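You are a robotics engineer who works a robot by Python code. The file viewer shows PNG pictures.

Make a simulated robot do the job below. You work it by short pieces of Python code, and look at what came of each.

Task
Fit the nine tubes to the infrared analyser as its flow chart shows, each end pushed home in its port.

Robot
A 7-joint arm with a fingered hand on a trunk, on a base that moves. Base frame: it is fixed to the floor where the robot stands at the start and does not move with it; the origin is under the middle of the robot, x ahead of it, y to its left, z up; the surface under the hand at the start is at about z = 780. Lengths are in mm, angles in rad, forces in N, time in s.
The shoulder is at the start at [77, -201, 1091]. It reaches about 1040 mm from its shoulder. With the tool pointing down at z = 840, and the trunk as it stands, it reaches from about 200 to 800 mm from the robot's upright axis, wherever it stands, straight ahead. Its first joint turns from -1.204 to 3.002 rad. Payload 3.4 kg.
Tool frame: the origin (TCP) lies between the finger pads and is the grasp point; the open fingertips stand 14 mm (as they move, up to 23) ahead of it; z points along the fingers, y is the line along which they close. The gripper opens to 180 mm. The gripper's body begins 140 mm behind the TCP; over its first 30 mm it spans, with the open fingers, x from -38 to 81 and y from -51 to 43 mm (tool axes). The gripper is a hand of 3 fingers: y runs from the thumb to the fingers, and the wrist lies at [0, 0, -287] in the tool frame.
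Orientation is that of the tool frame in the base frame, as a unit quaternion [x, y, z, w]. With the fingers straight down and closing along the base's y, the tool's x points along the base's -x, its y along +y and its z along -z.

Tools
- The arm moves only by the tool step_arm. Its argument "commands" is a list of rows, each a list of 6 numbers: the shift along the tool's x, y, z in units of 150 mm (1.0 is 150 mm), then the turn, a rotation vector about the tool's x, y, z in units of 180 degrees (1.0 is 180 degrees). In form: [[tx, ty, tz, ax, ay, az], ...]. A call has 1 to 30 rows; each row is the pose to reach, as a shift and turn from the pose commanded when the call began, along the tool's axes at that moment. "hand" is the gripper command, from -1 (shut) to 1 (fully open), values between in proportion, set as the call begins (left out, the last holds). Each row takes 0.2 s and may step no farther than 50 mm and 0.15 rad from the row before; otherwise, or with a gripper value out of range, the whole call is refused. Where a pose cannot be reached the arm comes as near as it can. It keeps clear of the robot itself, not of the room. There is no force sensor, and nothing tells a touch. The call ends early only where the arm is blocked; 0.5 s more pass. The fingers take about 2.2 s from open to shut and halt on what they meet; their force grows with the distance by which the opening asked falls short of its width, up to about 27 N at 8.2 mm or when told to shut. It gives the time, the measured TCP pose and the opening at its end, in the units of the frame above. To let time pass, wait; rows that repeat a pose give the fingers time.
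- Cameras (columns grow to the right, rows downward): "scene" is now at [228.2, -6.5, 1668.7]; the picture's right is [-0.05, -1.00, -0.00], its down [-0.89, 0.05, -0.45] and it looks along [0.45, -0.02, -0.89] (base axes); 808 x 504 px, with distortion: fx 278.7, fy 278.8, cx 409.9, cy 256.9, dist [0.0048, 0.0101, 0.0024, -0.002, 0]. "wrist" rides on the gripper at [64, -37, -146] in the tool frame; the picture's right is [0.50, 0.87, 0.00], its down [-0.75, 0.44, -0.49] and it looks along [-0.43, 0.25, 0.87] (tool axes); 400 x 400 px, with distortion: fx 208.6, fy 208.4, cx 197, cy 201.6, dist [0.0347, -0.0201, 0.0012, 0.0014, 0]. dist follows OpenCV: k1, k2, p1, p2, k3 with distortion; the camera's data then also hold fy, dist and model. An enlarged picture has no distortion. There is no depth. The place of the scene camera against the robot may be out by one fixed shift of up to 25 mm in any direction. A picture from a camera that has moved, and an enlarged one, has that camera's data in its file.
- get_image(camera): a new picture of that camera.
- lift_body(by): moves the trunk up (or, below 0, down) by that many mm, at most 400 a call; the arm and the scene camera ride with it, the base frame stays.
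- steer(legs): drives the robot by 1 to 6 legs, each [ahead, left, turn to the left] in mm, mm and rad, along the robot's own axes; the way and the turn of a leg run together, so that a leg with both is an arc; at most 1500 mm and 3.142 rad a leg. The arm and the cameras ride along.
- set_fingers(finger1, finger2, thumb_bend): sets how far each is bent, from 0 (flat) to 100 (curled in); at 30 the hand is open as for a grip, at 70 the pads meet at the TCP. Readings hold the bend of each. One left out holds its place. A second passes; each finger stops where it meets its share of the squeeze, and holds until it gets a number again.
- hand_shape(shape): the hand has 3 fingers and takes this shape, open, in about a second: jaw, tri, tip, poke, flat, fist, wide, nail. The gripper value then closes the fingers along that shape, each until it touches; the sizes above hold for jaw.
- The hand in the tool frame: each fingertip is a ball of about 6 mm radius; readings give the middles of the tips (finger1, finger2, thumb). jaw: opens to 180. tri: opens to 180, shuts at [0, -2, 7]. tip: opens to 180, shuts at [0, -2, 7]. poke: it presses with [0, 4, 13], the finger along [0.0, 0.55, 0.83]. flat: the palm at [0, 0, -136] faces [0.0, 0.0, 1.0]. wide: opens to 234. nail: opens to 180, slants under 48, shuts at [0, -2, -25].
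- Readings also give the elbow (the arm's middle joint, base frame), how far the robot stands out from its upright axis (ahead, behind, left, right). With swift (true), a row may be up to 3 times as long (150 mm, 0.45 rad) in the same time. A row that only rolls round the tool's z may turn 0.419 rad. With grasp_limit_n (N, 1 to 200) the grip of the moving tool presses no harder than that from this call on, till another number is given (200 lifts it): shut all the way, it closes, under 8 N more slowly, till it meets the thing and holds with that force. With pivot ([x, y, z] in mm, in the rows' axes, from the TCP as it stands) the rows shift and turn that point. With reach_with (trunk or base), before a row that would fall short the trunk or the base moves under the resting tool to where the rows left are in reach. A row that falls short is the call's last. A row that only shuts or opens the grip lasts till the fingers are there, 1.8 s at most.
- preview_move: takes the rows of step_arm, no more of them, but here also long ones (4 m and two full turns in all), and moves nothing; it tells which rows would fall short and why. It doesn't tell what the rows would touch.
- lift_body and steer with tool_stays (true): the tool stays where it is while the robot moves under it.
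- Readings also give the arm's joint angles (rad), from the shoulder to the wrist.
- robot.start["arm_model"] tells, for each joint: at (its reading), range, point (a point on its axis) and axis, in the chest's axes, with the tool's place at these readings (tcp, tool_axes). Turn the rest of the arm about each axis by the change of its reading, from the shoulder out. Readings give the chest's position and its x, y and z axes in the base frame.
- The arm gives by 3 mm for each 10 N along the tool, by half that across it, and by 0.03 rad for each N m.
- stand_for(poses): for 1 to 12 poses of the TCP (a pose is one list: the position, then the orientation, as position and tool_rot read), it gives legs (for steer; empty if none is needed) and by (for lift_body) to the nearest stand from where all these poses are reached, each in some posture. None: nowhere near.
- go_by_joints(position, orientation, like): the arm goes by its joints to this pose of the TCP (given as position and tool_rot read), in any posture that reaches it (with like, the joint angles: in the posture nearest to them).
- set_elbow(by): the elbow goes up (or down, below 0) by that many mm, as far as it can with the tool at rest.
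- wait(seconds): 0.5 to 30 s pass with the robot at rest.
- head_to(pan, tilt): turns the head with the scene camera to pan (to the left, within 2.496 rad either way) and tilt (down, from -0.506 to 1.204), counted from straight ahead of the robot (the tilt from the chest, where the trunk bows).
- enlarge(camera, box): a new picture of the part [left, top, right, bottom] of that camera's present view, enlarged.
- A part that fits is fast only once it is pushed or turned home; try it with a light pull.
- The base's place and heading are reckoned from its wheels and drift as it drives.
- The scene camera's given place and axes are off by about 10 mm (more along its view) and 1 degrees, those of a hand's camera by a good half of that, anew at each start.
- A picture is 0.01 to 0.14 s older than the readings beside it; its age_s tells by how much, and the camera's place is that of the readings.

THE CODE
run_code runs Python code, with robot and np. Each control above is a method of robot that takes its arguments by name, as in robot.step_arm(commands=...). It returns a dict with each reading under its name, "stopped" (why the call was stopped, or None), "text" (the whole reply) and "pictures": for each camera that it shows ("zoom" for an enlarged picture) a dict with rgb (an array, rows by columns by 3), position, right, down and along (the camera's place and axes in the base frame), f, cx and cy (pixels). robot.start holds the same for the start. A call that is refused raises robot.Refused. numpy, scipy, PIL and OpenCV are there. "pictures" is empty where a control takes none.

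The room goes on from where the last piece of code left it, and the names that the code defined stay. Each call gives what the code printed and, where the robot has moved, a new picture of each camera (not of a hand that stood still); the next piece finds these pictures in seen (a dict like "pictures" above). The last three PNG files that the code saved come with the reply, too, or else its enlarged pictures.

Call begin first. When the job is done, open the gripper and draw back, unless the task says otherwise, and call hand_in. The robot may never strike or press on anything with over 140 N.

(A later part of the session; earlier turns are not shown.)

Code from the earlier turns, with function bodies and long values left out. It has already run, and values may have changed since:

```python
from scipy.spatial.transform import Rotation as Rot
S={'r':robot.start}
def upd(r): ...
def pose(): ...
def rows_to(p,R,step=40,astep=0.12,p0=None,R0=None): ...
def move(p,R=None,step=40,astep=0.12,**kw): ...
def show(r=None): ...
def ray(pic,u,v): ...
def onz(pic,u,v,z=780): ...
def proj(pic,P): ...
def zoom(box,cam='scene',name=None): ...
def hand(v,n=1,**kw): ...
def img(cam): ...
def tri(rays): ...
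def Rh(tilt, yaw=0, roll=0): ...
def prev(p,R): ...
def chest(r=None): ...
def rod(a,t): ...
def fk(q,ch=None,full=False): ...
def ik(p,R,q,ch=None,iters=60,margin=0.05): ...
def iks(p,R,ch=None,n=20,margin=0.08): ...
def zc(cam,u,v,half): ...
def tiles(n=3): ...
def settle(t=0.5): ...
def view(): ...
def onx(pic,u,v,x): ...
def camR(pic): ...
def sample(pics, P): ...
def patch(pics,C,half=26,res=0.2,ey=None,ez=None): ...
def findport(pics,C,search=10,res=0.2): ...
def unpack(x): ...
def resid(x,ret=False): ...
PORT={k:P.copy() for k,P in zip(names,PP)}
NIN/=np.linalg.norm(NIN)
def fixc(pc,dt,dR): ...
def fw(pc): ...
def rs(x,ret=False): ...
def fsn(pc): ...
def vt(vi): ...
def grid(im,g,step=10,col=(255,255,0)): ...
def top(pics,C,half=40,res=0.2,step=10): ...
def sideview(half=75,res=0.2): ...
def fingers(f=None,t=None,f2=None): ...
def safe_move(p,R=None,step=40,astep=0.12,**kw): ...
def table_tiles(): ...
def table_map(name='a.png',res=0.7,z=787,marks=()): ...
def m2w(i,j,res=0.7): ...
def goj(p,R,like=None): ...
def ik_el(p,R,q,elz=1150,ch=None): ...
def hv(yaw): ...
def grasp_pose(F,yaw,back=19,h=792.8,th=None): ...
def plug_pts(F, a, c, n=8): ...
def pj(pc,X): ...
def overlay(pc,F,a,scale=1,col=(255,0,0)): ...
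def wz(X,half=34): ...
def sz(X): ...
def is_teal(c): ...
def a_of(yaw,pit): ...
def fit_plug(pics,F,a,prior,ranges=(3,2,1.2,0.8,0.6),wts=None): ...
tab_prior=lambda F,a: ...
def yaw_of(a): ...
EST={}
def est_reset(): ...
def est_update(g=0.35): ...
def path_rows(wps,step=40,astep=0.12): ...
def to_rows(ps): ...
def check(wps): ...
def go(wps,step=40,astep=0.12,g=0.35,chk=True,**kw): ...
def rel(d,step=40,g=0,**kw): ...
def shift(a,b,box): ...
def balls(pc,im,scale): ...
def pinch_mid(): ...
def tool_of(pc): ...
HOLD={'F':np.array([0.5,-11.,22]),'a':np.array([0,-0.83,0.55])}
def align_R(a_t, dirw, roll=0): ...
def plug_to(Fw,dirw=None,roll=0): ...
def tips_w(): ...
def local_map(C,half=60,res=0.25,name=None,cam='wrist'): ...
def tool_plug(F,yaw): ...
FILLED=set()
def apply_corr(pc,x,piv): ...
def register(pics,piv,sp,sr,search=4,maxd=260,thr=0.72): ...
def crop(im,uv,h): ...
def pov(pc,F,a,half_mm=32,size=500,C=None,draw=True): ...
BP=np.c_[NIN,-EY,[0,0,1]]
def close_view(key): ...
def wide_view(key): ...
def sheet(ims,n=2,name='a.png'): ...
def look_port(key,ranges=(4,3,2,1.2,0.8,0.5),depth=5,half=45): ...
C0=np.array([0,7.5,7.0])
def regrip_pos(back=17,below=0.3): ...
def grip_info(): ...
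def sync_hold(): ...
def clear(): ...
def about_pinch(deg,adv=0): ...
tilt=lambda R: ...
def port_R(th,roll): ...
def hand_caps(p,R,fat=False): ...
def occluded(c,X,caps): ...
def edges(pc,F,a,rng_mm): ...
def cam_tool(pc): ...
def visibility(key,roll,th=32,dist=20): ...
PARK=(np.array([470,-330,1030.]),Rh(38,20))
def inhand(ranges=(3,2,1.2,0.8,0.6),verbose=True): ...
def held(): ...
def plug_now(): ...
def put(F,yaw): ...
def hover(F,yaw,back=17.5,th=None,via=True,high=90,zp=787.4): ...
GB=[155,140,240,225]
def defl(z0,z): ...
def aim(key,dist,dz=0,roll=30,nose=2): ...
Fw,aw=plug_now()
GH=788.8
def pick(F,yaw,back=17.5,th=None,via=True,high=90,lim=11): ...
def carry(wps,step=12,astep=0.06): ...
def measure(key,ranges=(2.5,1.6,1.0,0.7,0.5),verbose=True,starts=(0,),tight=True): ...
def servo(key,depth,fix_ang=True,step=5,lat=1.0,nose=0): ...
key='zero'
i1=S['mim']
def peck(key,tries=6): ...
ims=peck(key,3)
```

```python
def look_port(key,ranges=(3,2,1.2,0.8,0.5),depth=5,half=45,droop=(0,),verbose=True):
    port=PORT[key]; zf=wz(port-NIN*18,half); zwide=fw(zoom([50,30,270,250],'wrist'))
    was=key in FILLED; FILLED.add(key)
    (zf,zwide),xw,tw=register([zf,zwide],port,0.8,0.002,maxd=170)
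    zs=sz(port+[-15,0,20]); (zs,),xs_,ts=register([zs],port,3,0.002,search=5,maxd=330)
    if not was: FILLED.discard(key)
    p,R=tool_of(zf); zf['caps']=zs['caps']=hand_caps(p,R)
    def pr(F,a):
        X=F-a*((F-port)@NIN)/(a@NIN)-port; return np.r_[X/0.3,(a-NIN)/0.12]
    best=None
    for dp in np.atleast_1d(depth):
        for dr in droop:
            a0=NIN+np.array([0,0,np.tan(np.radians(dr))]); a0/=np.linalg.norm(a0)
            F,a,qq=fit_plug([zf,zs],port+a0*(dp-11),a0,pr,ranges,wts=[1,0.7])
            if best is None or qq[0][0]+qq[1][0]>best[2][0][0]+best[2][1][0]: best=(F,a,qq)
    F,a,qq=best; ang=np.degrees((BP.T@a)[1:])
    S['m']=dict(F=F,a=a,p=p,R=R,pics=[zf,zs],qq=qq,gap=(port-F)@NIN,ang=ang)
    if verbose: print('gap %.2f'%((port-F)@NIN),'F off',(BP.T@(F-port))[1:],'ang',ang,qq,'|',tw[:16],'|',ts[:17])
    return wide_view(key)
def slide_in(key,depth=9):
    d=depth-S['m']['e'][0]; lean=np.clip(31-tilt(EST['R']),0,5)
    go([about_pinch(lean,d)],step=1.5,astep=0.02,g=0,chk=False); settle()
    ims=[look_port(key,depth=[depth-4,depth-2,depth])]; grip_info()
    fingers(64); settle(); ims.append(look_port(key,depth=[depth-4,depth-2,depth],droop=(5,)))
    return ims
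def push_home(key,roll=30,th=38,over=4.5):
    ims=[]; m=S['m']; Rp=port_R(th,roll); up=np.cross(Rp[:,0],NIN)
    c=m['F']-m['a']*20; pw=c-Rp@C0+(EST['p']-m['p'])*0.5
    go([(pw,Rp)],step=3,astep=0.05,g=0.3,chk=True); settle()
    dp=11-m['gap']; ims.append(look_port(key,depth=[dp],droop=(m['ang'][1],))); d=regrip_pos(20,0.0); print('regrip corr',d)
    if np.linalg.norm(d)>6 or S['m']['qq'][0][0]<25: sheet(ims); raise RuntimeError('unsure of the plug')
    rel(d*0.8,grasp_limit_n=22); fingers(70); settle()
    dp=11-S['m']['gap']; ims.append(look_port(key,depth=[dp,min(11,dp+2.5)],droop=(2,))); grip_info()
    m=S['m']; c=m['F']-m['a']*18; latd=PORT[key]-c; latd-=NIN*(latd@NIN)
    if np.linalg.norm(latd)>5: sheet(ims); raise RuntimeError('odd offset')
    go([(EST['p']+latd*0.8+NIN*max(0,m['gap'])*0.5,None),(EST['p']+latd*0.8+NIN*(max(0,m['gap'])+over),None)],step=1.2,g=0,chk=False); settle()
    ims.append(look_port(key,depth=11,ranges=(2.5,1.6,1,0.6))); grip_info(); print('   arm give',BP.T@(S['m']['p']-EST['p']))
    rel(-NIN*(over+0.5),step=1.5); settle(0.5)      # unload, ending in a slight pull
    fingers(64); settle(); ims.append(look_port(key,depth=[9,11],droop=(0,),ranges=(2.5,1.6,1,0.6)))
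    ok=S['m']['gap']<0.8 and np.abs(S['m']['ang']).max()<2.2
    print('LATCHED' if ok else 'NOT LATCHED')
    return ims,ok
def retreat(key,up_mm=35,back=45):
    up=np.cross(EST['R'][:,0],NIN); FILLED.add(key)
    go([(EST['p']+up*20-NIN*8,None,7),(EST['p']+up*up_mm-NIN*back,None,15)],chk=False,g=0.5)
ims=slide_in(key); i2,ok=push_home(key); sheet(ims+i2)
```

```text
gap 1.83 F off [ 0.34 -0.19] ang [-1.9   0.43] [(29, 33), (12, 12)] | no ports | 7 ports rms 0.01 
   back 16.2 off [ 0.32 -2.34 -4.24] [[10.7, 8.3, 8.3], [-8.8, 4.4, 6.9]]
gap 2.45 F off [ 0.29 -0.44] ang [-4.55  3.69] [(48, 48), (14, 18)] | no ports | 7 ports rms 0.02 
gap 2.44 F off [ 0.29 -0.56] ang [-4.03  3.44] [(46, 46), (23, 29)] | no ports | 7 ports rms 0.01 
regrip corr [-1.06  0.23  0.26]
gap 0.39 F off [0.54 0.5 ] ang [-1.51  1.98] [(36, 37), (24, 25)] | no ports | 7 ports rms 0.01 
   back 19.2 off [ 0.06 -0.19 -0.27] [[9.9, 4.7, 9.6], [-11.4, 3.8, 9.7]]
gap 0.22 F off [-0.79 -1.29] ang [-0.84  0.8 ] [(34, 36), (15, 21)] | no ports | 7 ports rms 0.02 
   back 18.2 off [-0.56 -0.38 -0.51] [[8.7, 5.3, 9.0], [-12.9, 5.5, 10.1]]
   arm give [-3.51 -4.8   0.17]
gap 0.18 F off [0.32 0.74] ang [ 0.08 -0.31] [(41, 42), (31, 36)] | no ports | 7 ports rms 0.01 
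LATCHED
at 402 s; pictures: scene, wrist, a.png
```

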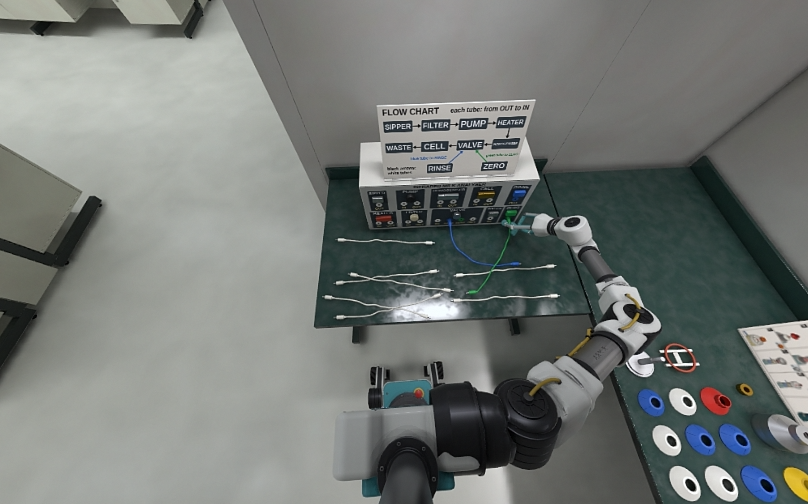

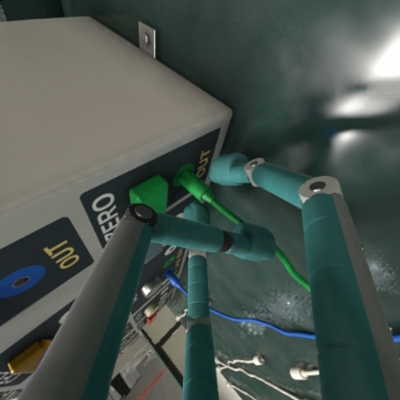

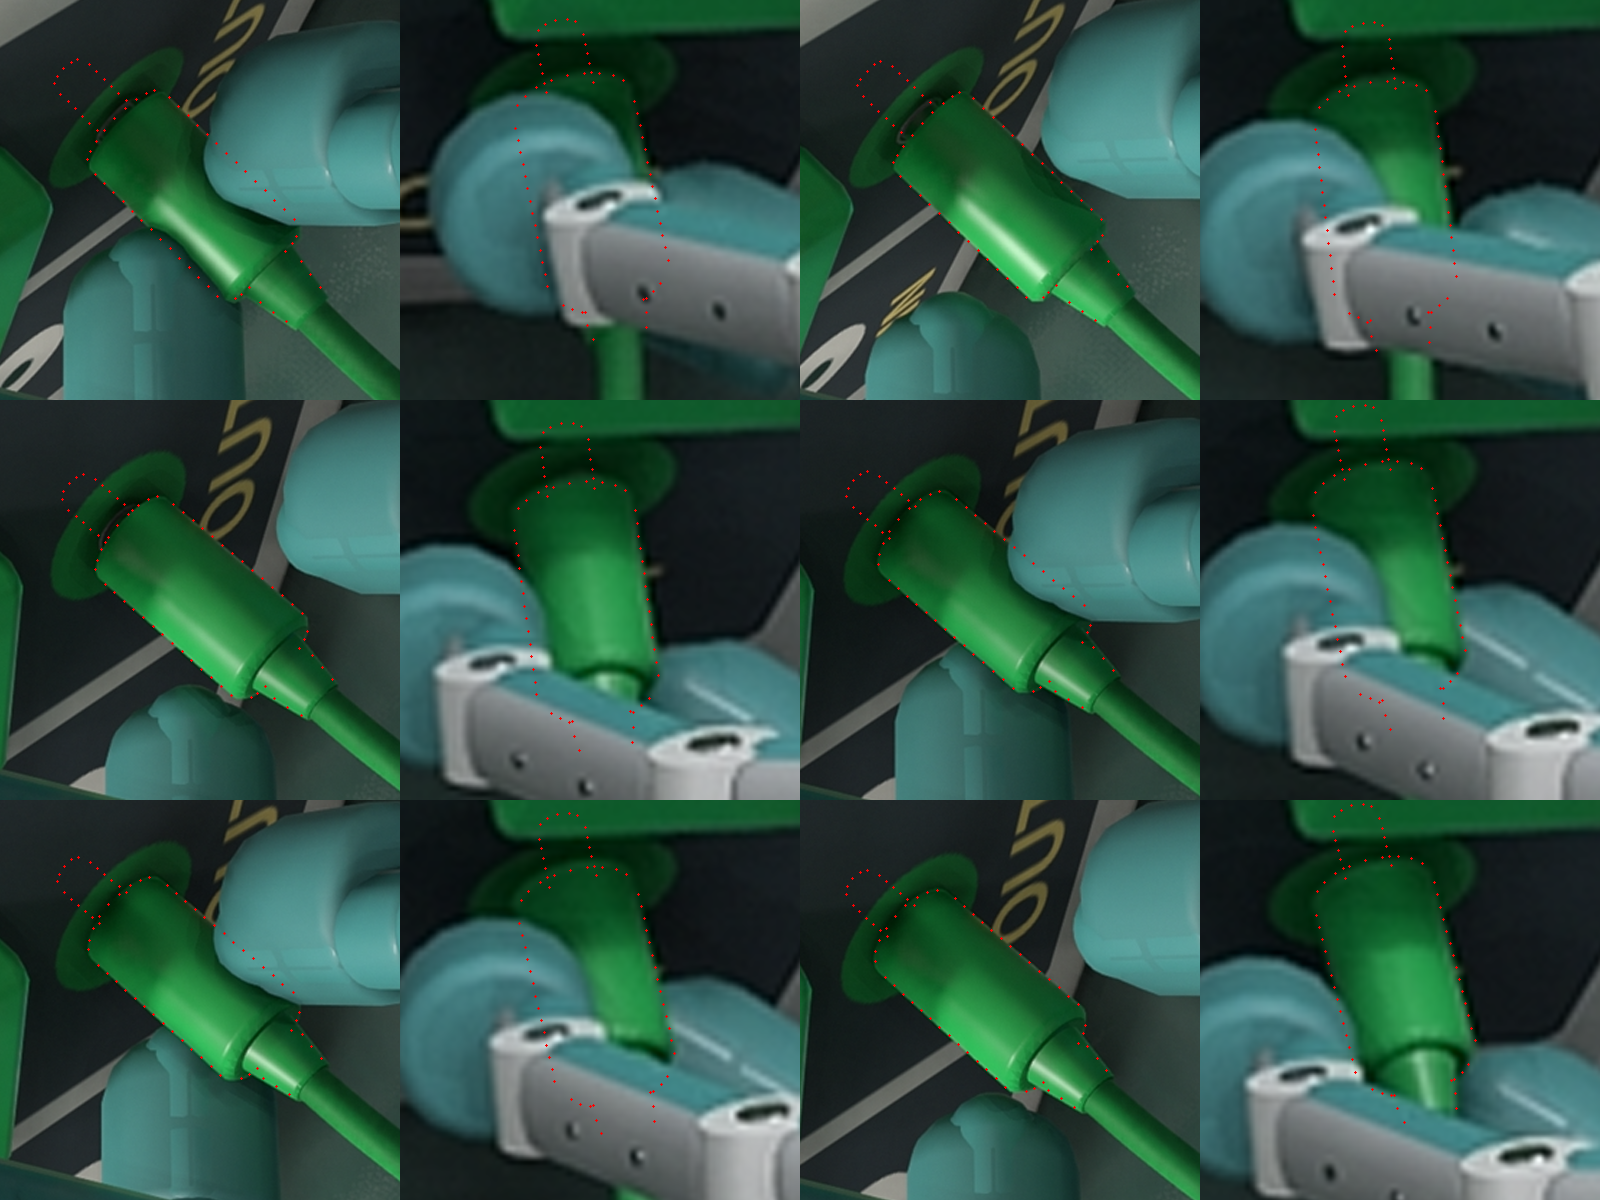

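```python
print(pose()[0]-EST['p'])
retreat(key); 
def park(p=None):
    go([(np.array([min(EST['p'][0],600),EST['p'][1],max(EST['p'][2],1000)]),None),PARK if p is None else p],g=0.6); settle()
park(); _=table_map(); show()
```

```text
[-1.17 -2.27 -0.75]
t 406.8
position [469.1, -333.8, 1030.7]
tool_rot [0.775, -0.543, 0.184, -0.266]
grip_width 50.9
bend [64.0, 64.0, 100.0]
fingertips [[17.6, 9.5, 8.4], [-16.7, 9.7, 8.5], [-0.3, 53.9, -37.4]]
joint angles [1.243, 1.735, -1.333, 1.48, -1.063, 0.939, -0.773]
elbow [-53.4, -322.6, 1271.1]
robot x, y, heading [-52.4, 261.6, -0.001]
trunk travel left (down, up) [-363.0, 179.0]
at 407 s; pictures: scene, wrist, a.png
```

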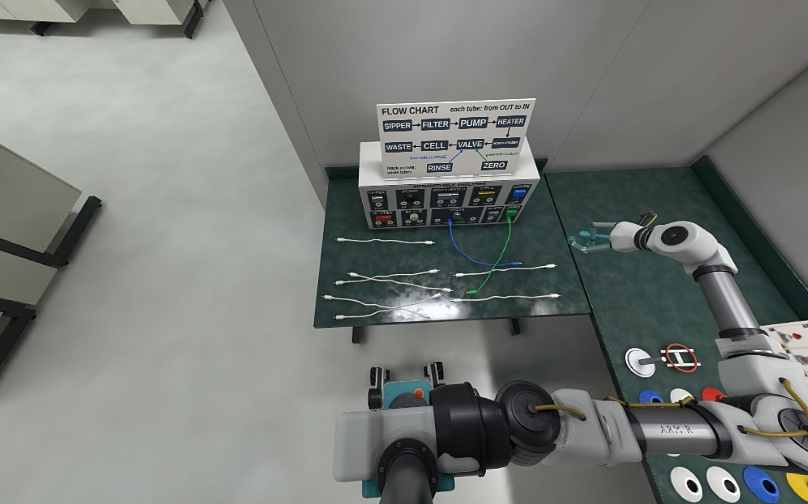

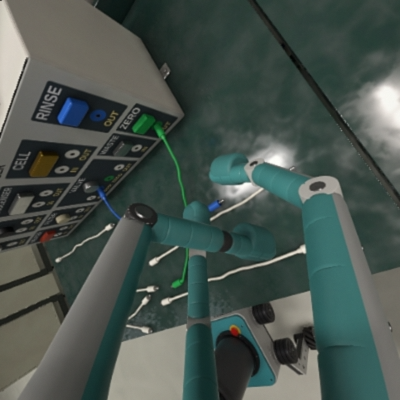

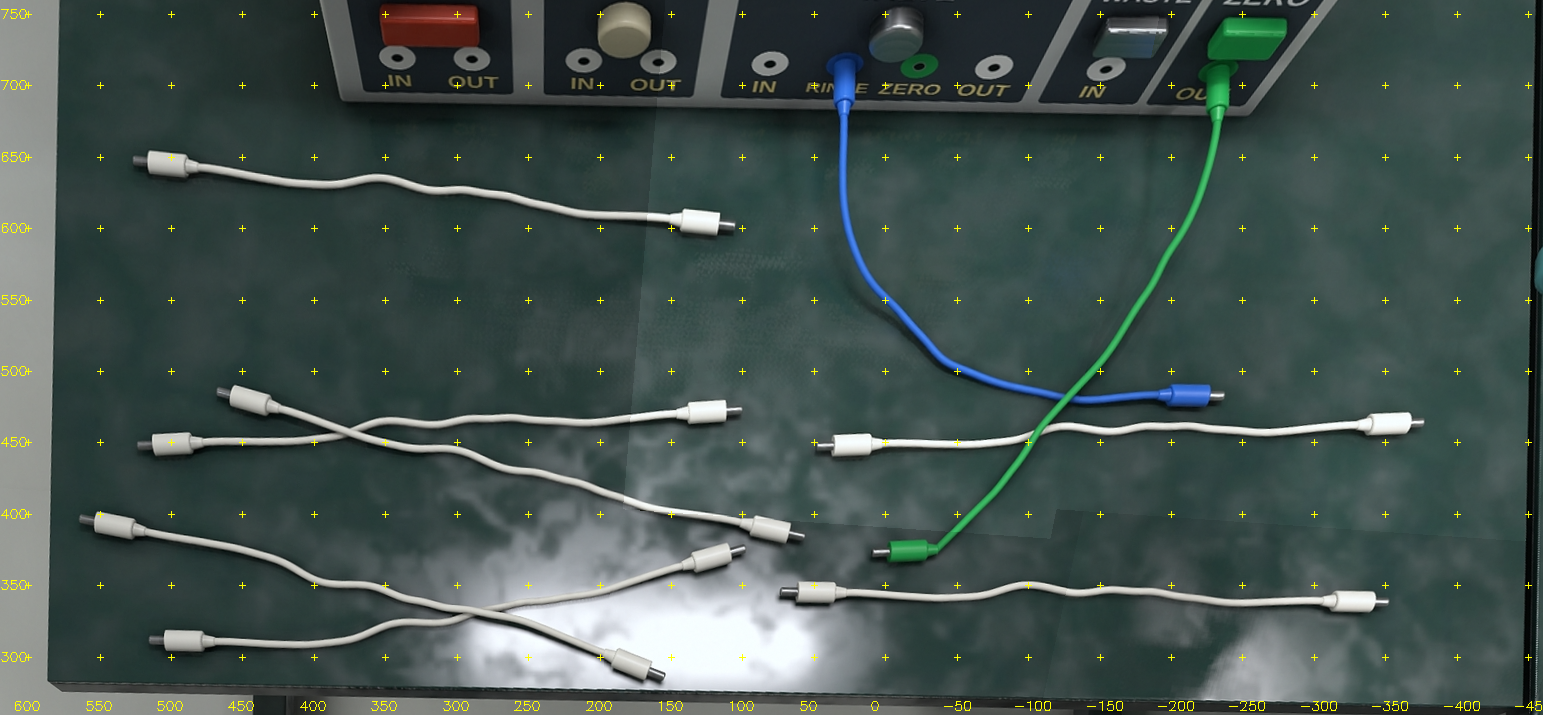

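```python
est_update(0.7); GH=788.6
def from_map(tip,rear):
    t,r=m2w(*tip),m2w(*rear); a=(t-r)/np.linalg.norm(t-r); return (t+r)/2+a*7.5+[0,0,0.4],yaw_of(a)   # pin tip and body rear
key='valve_zero'
F,yaw=from_map((872,552),(927,550)); print(F,yaw)
ims=pick(F,yaw)
carry([plug_to([420,-15,845],hv(85)),plug_to([510,-15,880],hv(45)),aim(key,55,20,roll=15)]); ims.append(inhand()); sheet(ims,4,'b.png')
def align(key,roll=30):
    carry([aim(key,22,roll=roll)]); measure(key,(4,3,2,1.2,0.7,0.5)); i1=S['mim']
    servo(key,-7,fix_ang=0.7,nose=2); measure(key); return [i1,S['mim']]
sheet(align(key))
```

```text
[374.03  -2.15 787.4 ] 92.08256527973086
plug [374.12  -3.47 788.28] yaw 91.3 pitch 3.9 [(59, 60)] moved [ 0.09 -1.31  0.88]
at table: shift [-1.73  0.08 -0.06] [(64, 64)] z meas/cmd 797.9/798.7 finger defl [1.89 2.13] [-4.7  -1.12]
at table: shift [-1.73  0.08 -0.06] [(64, 64)] z meas/cmd 799.5/799.2 finger defl [ 1.78 -0.85] [-6.6   0.48]
at table: shift [-1.73  0.08 -0.06] [(64, 64)] z meas/cmd 799.3/799.7 finger defl [ 0.66 -0.36] [-0.76  2.34]
inhand F [-0.41 -6.66 20.46] a [ 0.02 -0.81  0.58] tilt 35.6 back 17.6 off [-0.23 -1.27 -1.77] [(52, 52)] [[10.1, 6.1, 8.1], [-12.1, 6.7, 8.8]]
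inhand F [-0.02 -6.01 21.11] a [ 0.06 -0.82  0.58] tilt 35.1 back 18.2 off [-0.4  -1.62 -2.26] [(53, 55)] [[9.2, 7.8, 7.9], [-12.1, 6.7, 8.8]]
tip(in,left,up) [-21.79   0.61  -0.1 ] ang [-0.05  0.59] [(53, 54), (34, 42)] tilt 37 back 18.3 off [-0.36 -1.92 -2.54] | 2 ports rms 0.03 | 13 ports rms 0.02
tip(in,left,up) [-6.89 -0.35 -0.37] ang [-0.49  0.62] [(51, 54), (36, 42)] tilt 38 back 18.3 off [-0.47 -1.77 -2.27] | 2 ports rms 0.04 | 11 ports rms 0.03
at 437 s; pictures: scene, wrist, b.png, a.png
```

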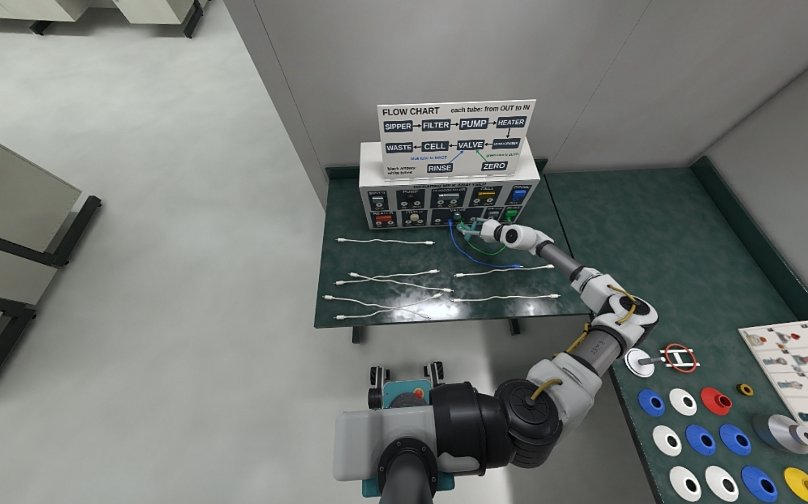

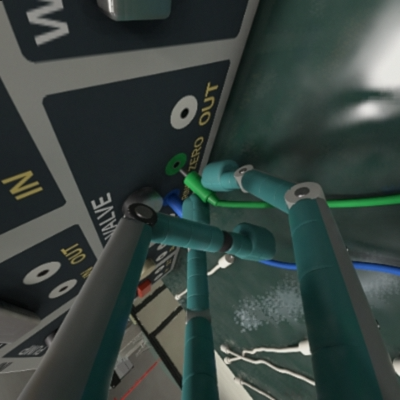

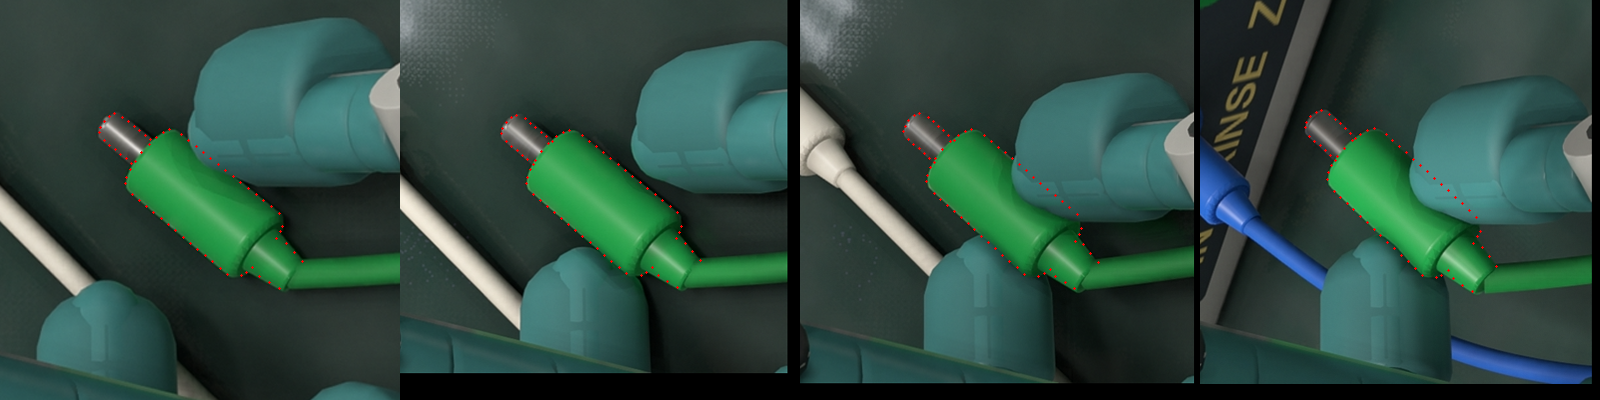

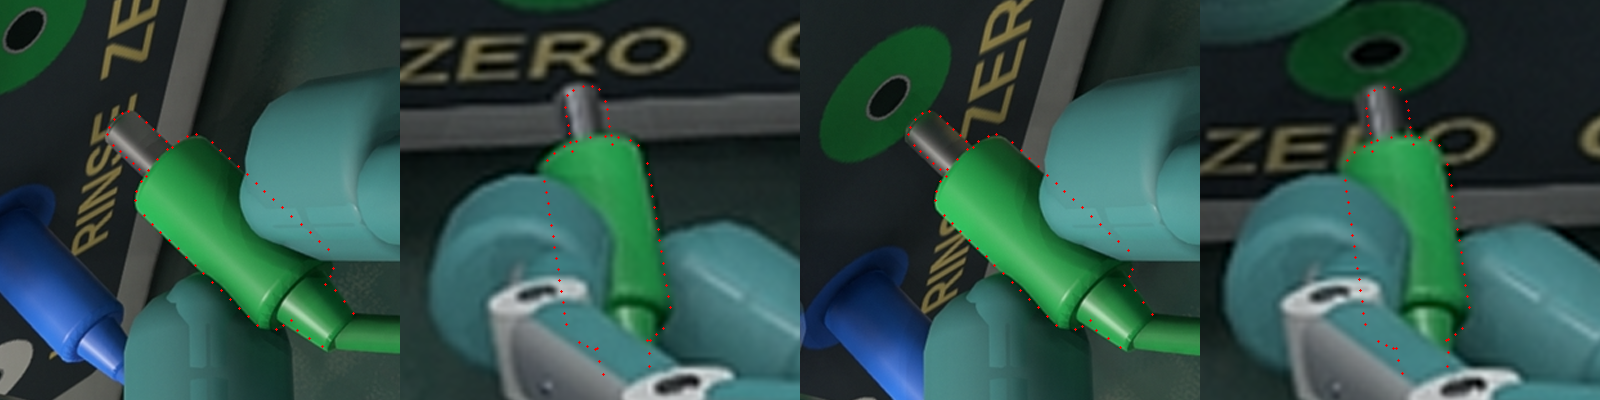

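```python
def finish(key,roll=30):
    ims=peck(key,5)[-2:]; ims+=slide_in(key)
    if S['m']['gap']>7.5 or S['m']['qq'][0][0]<25: sheet(ims); raise RuntimeError('not in far enough')
    i2,ok=push_home(key,roll); ims+=i2
    sheet([ims[1],ims[3],ims[-2],ims[-1]])
    if not ok: raise RuntimeError('not latched')
    retreat(key)
finish(key); park(); _=table_map('b.png')
```

```text
tip(in,left,up) [-3.33  0.68 -0.87] ang [0.56 0.  ] [(50, 51), (35, 43)] tilt 38 back 18.3 off [-0.57 -1.7  -2.1 ] | 2 ports rms 0.05 | 10 ports rms 0.03
tip(in,left,up) [-3.27 -0.01  0.6 ] ang [0.04 0.45] [(48, 51), (35, 44)] tilt 38 back 18.5 off [-0.31 -2.04 -2.59] | 2 ports rms 0.04 | 10 ports rms 0.03
tip(in,left,up) [-3.24  0.69 -0.06] ang [ 1.63 -0.73] [(48, 49), (41, 44)] tilt 38 back 18.7 off [-0.33 -2.06 -2.46] | 2 ports rms 0.04 | 10 ports rms 0.03
tip(in,left,up) [-3.09  0.22 -0.04] ang [ 1.75 -0.96] [(47, 48), (37, 42)] tilt 38 back 18.8 off [-0.27 -2.18 -2.6 ] | 2 ports rms 0.05 | 10 ports rms 0.03
tip(in,left,up) [ 1.09  0.68 -0.81] ang [ 2.19 -1.32] [(43, 44), (31, 36)] tilt 38 back 18.6 off [-0.47 -1.92 -2.23] | 1 ports rms 0.01 | 10 ports rms 0.03
ENTERED
gap 1.72 F off [ 0.09 -0.33] ang [ 1.81 -0.08] [(34, 35), (27, 27)] | 1 ports rms 0.01 | 10 ports rms 0.03
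   back 18.2 off [-0.63 -1.73 -2.09] [[9.2, 7.8, 7.9], [-12.1, 6.7, 8.8]]
gap 2.89 F off [ 0.19 -0.61] ang [-1.64  3.82] [(47, 49), (28, 32)] | 1 ports rms 0.01 | 10 ports rms 0.03
gap 2.97 F off [ 0.19 -0.5 ] ang [-1.46  4.05] [(48, 48), (40, 44)] | 1 ports rms 0.00 | 10 ports rms 0.03
regrip corr [-0.17  0.26 -0.89]
gap -0.25 F off [ 0.02 -0.3 ] ang [-0.54  2.04] [(30, 31), (21, 24)] | 1 ports rms 0.00 | 10 ports rms 0.03
   back 18.7 off [-0.65  1.    1.37] [[9.7, 4.5, 9.5], [-10.8, 5.1, 10.0]]
gap 0.29 F off [0.09 0.28] ang [-0.1  -0.15] [(36, 38), (29, 29)] | 1 ports rms 0.01 | 10 ports rms 0.02
   back 18.1 off [0.08 0.14 0.17] [[10.1, 5.6, 9.3], [-11.2, 6.1, 9.9]]
   arm give [-2.78 -1.73  2.4 ]
gap 0.47 F off [0.01 0.26] ang [-0.26  0.19] [(44, 45), (48, 49)] | 1 ports rms 0.00 | 10 ports rms 0.03
LATCHED
at 460 s; pictures: scene, wrist, a.png, b.png
```

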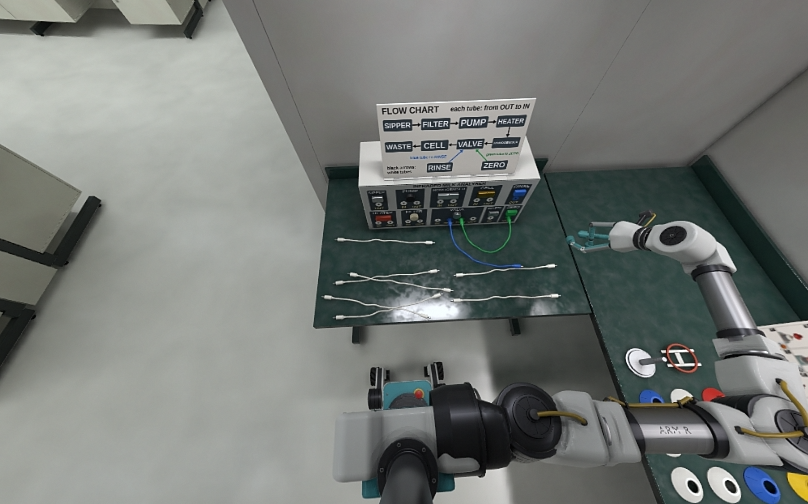

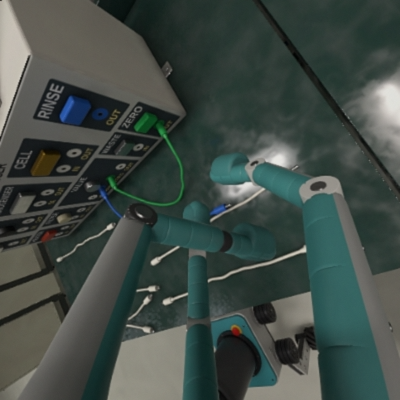

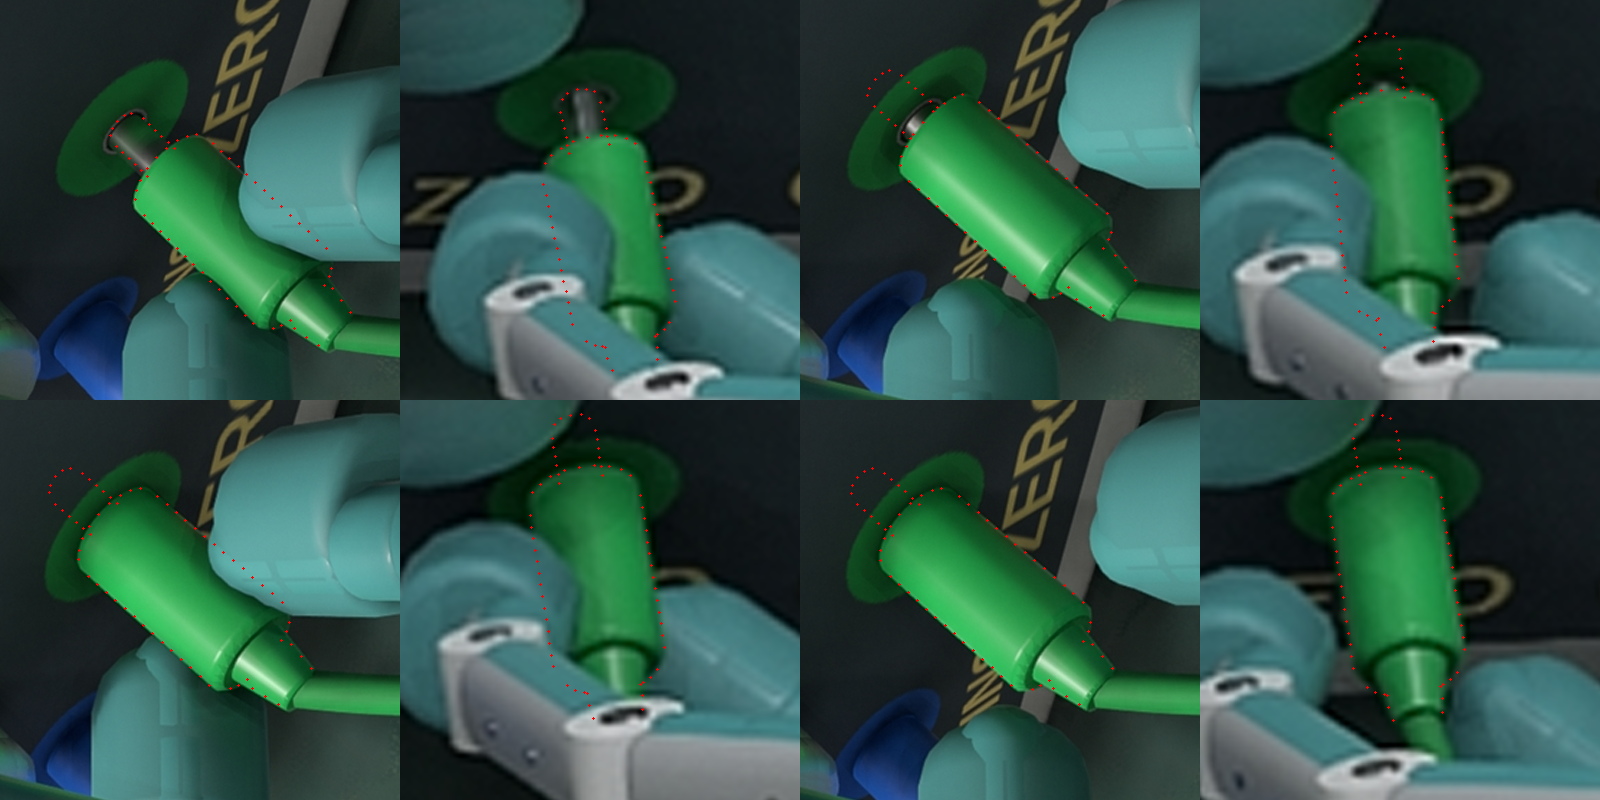

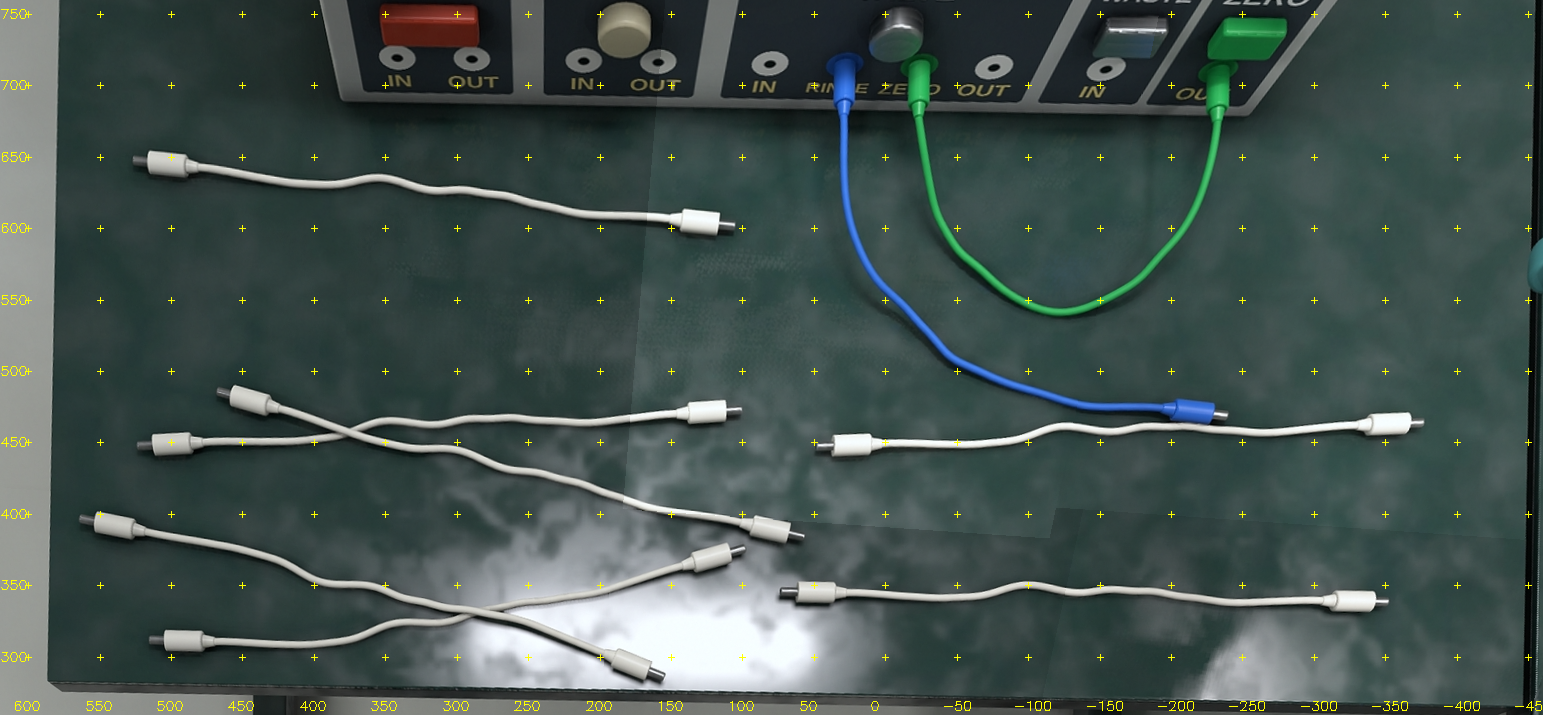

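```python
key='waste'
F,yaw=from_map((817,446),(872,443)); print(F,yaw)
ims=pick(F,yaw)
carry([plug_to([470,-20,900],hv(90)),plug_to([520,-170,1050],hv(80)),plug_to([575,-285,1125],hv(65))],step=15); settle(1); ims.append(inhand()); sheet(ims,4,'b.png')
```

```text
[448.44  36.34 787.4 ] 93.12213046211575
plug [450.09  35.69 789.13] yaw 91.3 pitch 2.7 [(56, 56)] moved [ 1.65 -0.65  1.73]
at table: shift [-2.03 -0.91  0.71] [(63, 63)] z meas/cmd 798.3/798.7 finger defl [ 7.15 -1.18] [-3.06 -3.82]
at table: shift [-2.03 -0.91  0.71] [(63, 63)] z meas/cmd 798.7/799.2 finger defl [-0.04  1.95] [-9.08 -9.57]
at table: shift [-2.03 -0.91  0.71] [(63, 63)] z meas/cmd 799.4/799.7 finger defl [ 3.25 -2.66] [-5.48 -2.61]
inhand F [ 0.35 -7.33 19.27] a [ 0.05 -0.84  0.55] tilt 33.1 back 15.9 off [-0.63 -1.26 -1.87] [(52, 52)] [[9.7, 5.5, 8.4], [-11.7, 3.9, 9.0]]
inhand F [ 1.44 -8.93 15.9 ] a [ 0.08 -0.92  0.39] tilt 23.2 back 16.4 off [-0.66 -0.6  -1.27] [(54, 54)] [[9.7, 5.5, 8.4], [-10.8, 5.4, 8.0]]
at 487 s; pictures: scene, wrist, b.png
```

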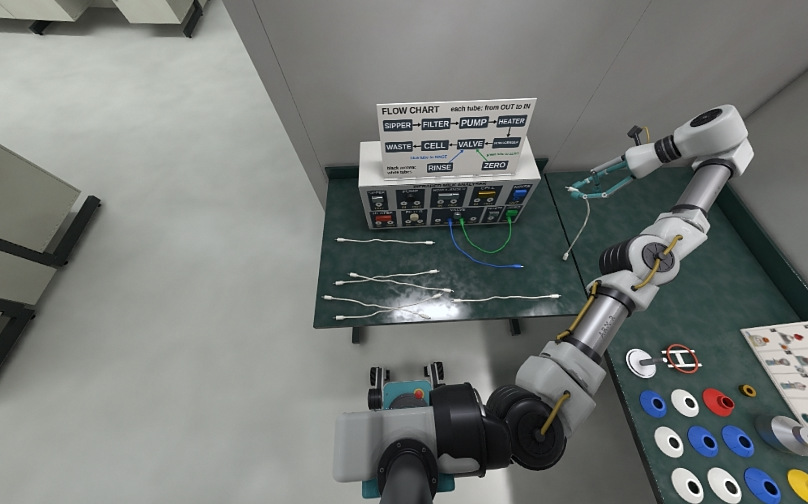

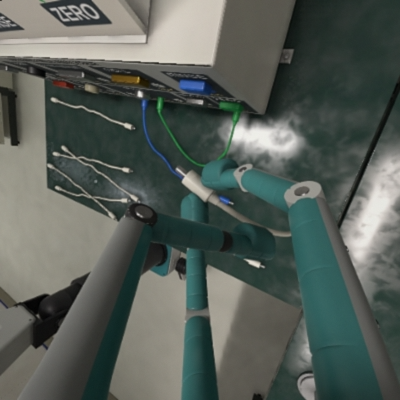

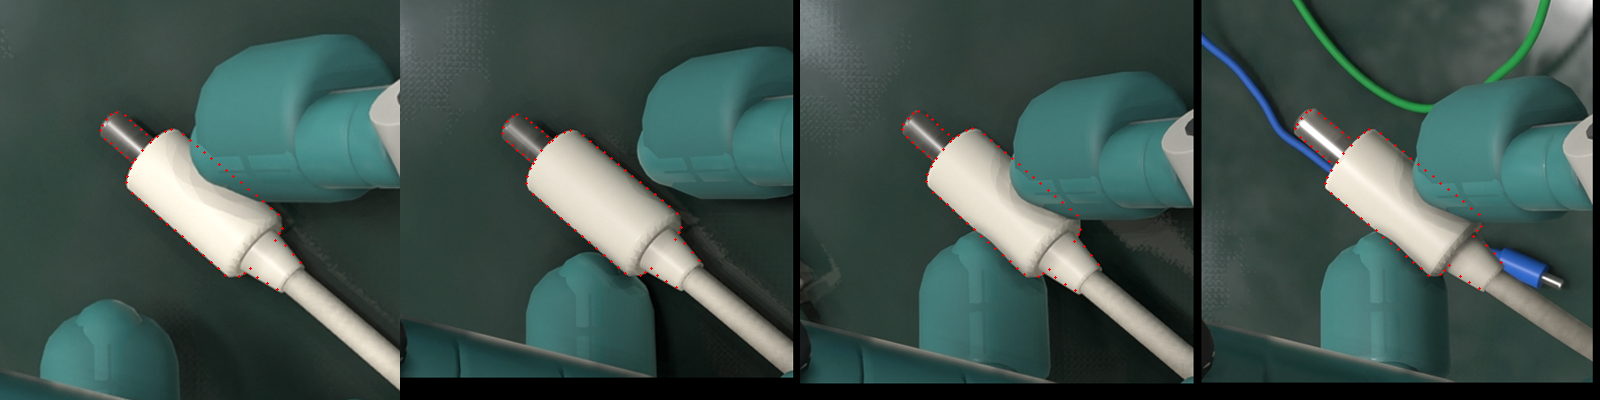

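```python
carry([plug_to([600,-225,1030],hv(45)),plug_to([615,-165,930],hv(18)),aim(key,55,20,roll=15)],step=12); i0=inhand()
sheet(align(key)); _=table_map('b.png')
```

```text
inhand F [ 0.59 -8.44 17.63] a [ 0.05 -0.91  0.42] tilt 24.9 back 16.6 off [-0.36 -1.15 -2.43] [(41, 50)] [[9.7, 5.5, 8.4], [-10.8, 5.4, 8.0]]
tip(in,left,up) [-21.18  -2.19  -1.97] ang [-4.14  3.55] [(51, 54), (27, 32)] tilt 27 back 16.8 off [ 0.21 -1.56 -3.9 ] | 2 ports rms 0.01 | 8 ports rms 0.02 
tip(in,left,up) [-6.61  1.24  0.94] ang [-1.05  2.18] [(53, 54), (29, 33)] tilt 25 back 16.9 off [ 0.2  -1.67 -4.03] | 2 ports rms 0.07 | 7 ports rms 0.02
at 501 s; pictures: scene, wrist, a.png, b.png
```

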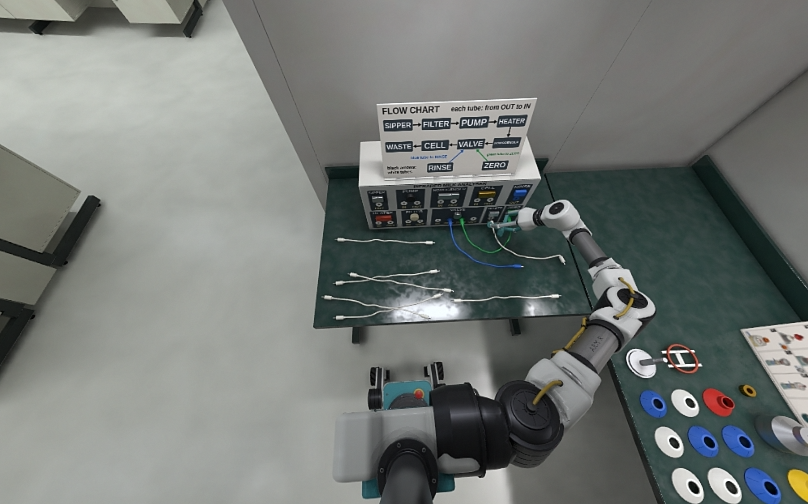

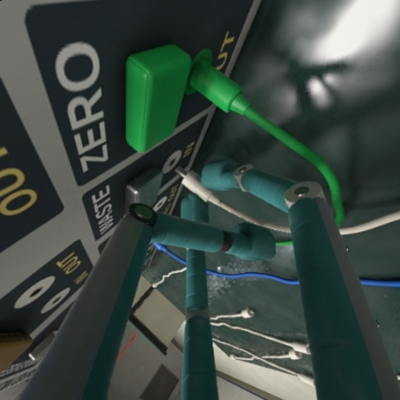

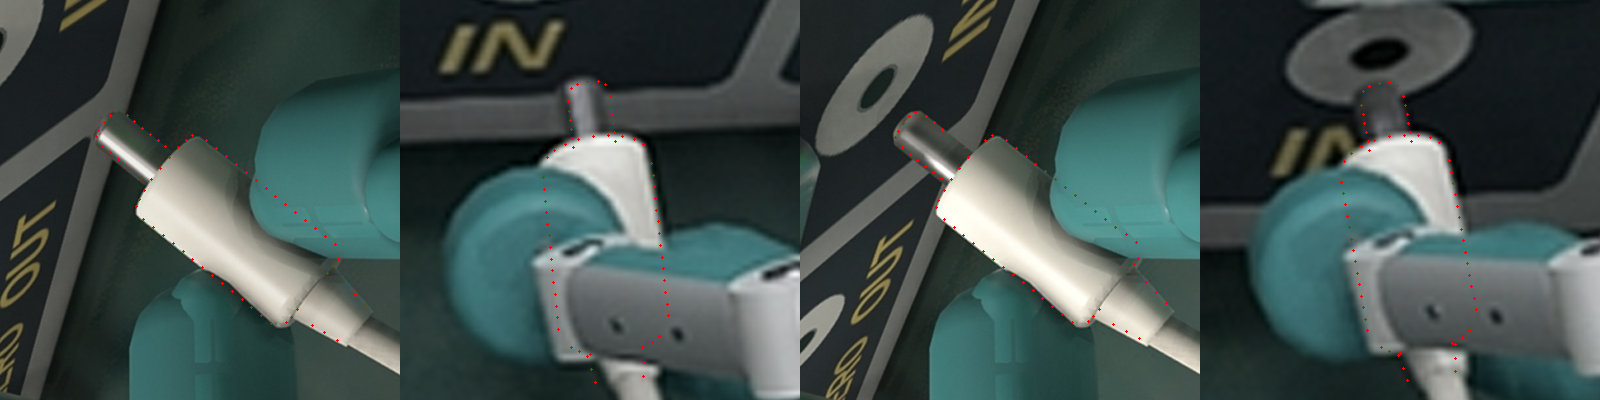

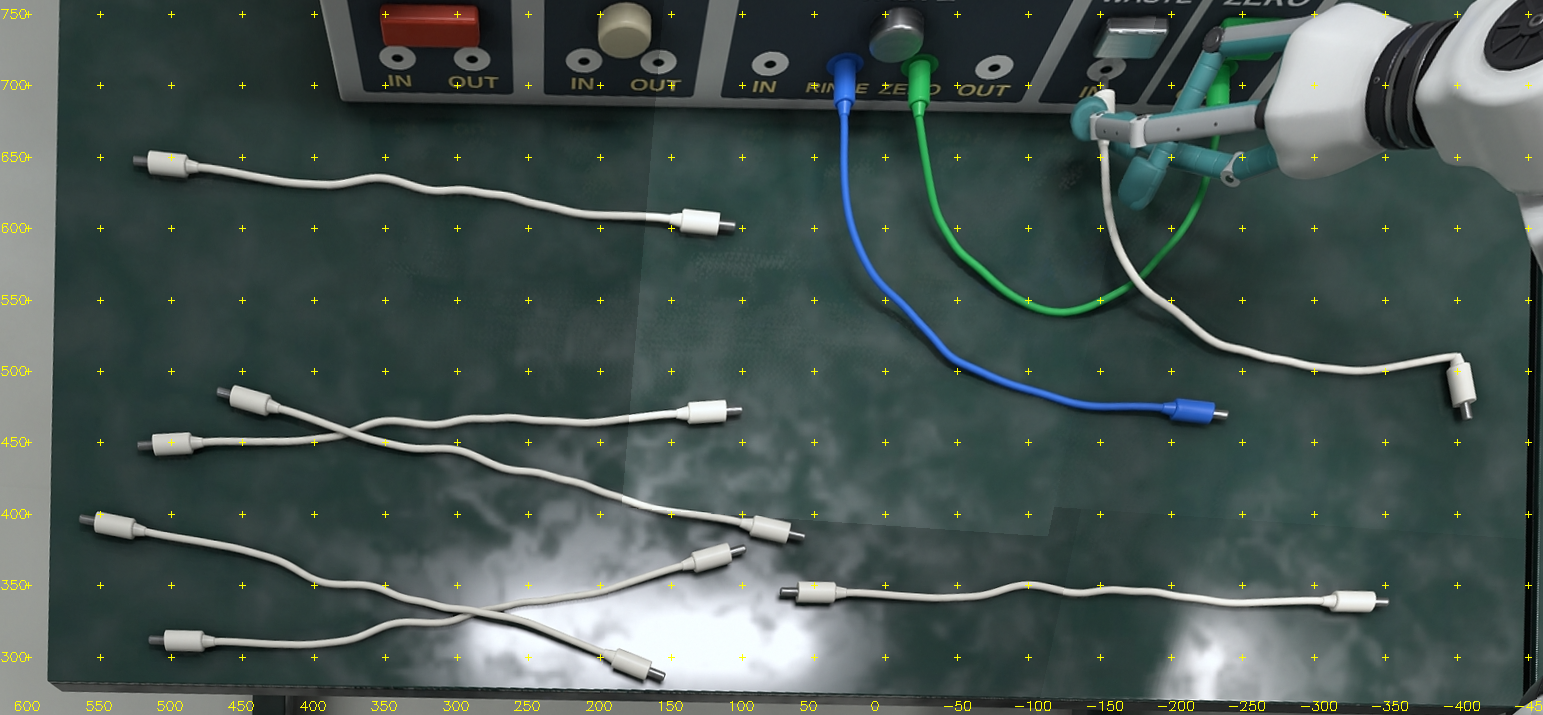

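```python
finish(key); park(); _=table_map('b.png')
```

```text
tip(in,left,up) [-3.88  1.07 -0.02] ang [-0.01  2.21] [(48, 52), (28, 33)] tilt 25 back 17.0 off [ 0.32 -1.85 -4.37] | 2 ports rms 0.05 | 7 ports rms 0.02 
tip(in,left,up) [-3.54 -0.2   0.24] ang [-0.21  2.36] [(48, 51), (28, 32)] tilt 25 back 17.1 off [ 0.34 -1.86 -4.44] | 2 ports rms 0.08 | 7 ports rms 0.02 
tip(in,left,up) [1.83 0.09 0.84] ang [-0.52  2.76] [(45, 47), (25, 25)] tilt 25 back 16.7 off [-0.08 -1.38 -3.32] | 1 ports rms 0.01 | 7 ports rms 0.02 
ENTERED
gap 1.73 F off [-0.52 -1.02] ang [-0.67  4.1 ] [(33, 38), (18, 18)] | no ports | 7 ports rms 0.02 
   back 16.8 off [ 0.17 -1.91 -3.95] [[9.7, 5.5, 8.4], [-10.8, 5.4, 8.0]]
gap 3.00 F off [-0.6  -1.43] ang [1.19 5.82] [(49, 49), (23, 23)] | no ports | 7 ports rms 0.02 
gap 2.45 F off [-0.32 -0.62] ang [1.52 5.32] [(47, 47), (31, 39)] | no ports | 7 ports rms 0.02 
regrip corr [0.61 0.02 0.02]
gap 2.55 F off [-0.06  0.64] ang [2.2  3.51] [(39, 39), (29, 30)] | no ports | 7 ports rms 0.02 
   back 17.6 off [0.34 1.3  1.84] [[10.7, 3.8, 9.5], [-11.4, 5.4, 8.9]]
gap -0.48 F off [0.36 0.98] ang [-0.34 -0.03] [(30, 30), (17, 18)] | no ports | 7 ports rms 0.02 
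   back 17.8 off [0.21 1.96 2.56] [[8.6, 7.8, 9.1], [-11.0, 7.8, 9.3]]
   arm give [-2.43 -0.2   2.21]
gap 0.95 F off [-0.05  0.08] ang [0.01 0.11] [(46, 46), (25, 39)] | no ports | 7 ports rms 0.02 
NOT LATCHED
Traceback (most recent call last):
  File "code65", line 2, in <module>
    finish(key); park(); _=table_map('b.png')
    ~~~~~~^^^^^
  File "code62", line 7, in finish
    if not ok: raise RuntimeError('not latched')
               ^^^^^^^^^^^^^^^^^^^^^^^^^^^^^^^^^
RuntimeError: not latched
at 518 s; pictures: scene, wrist, a.png
```

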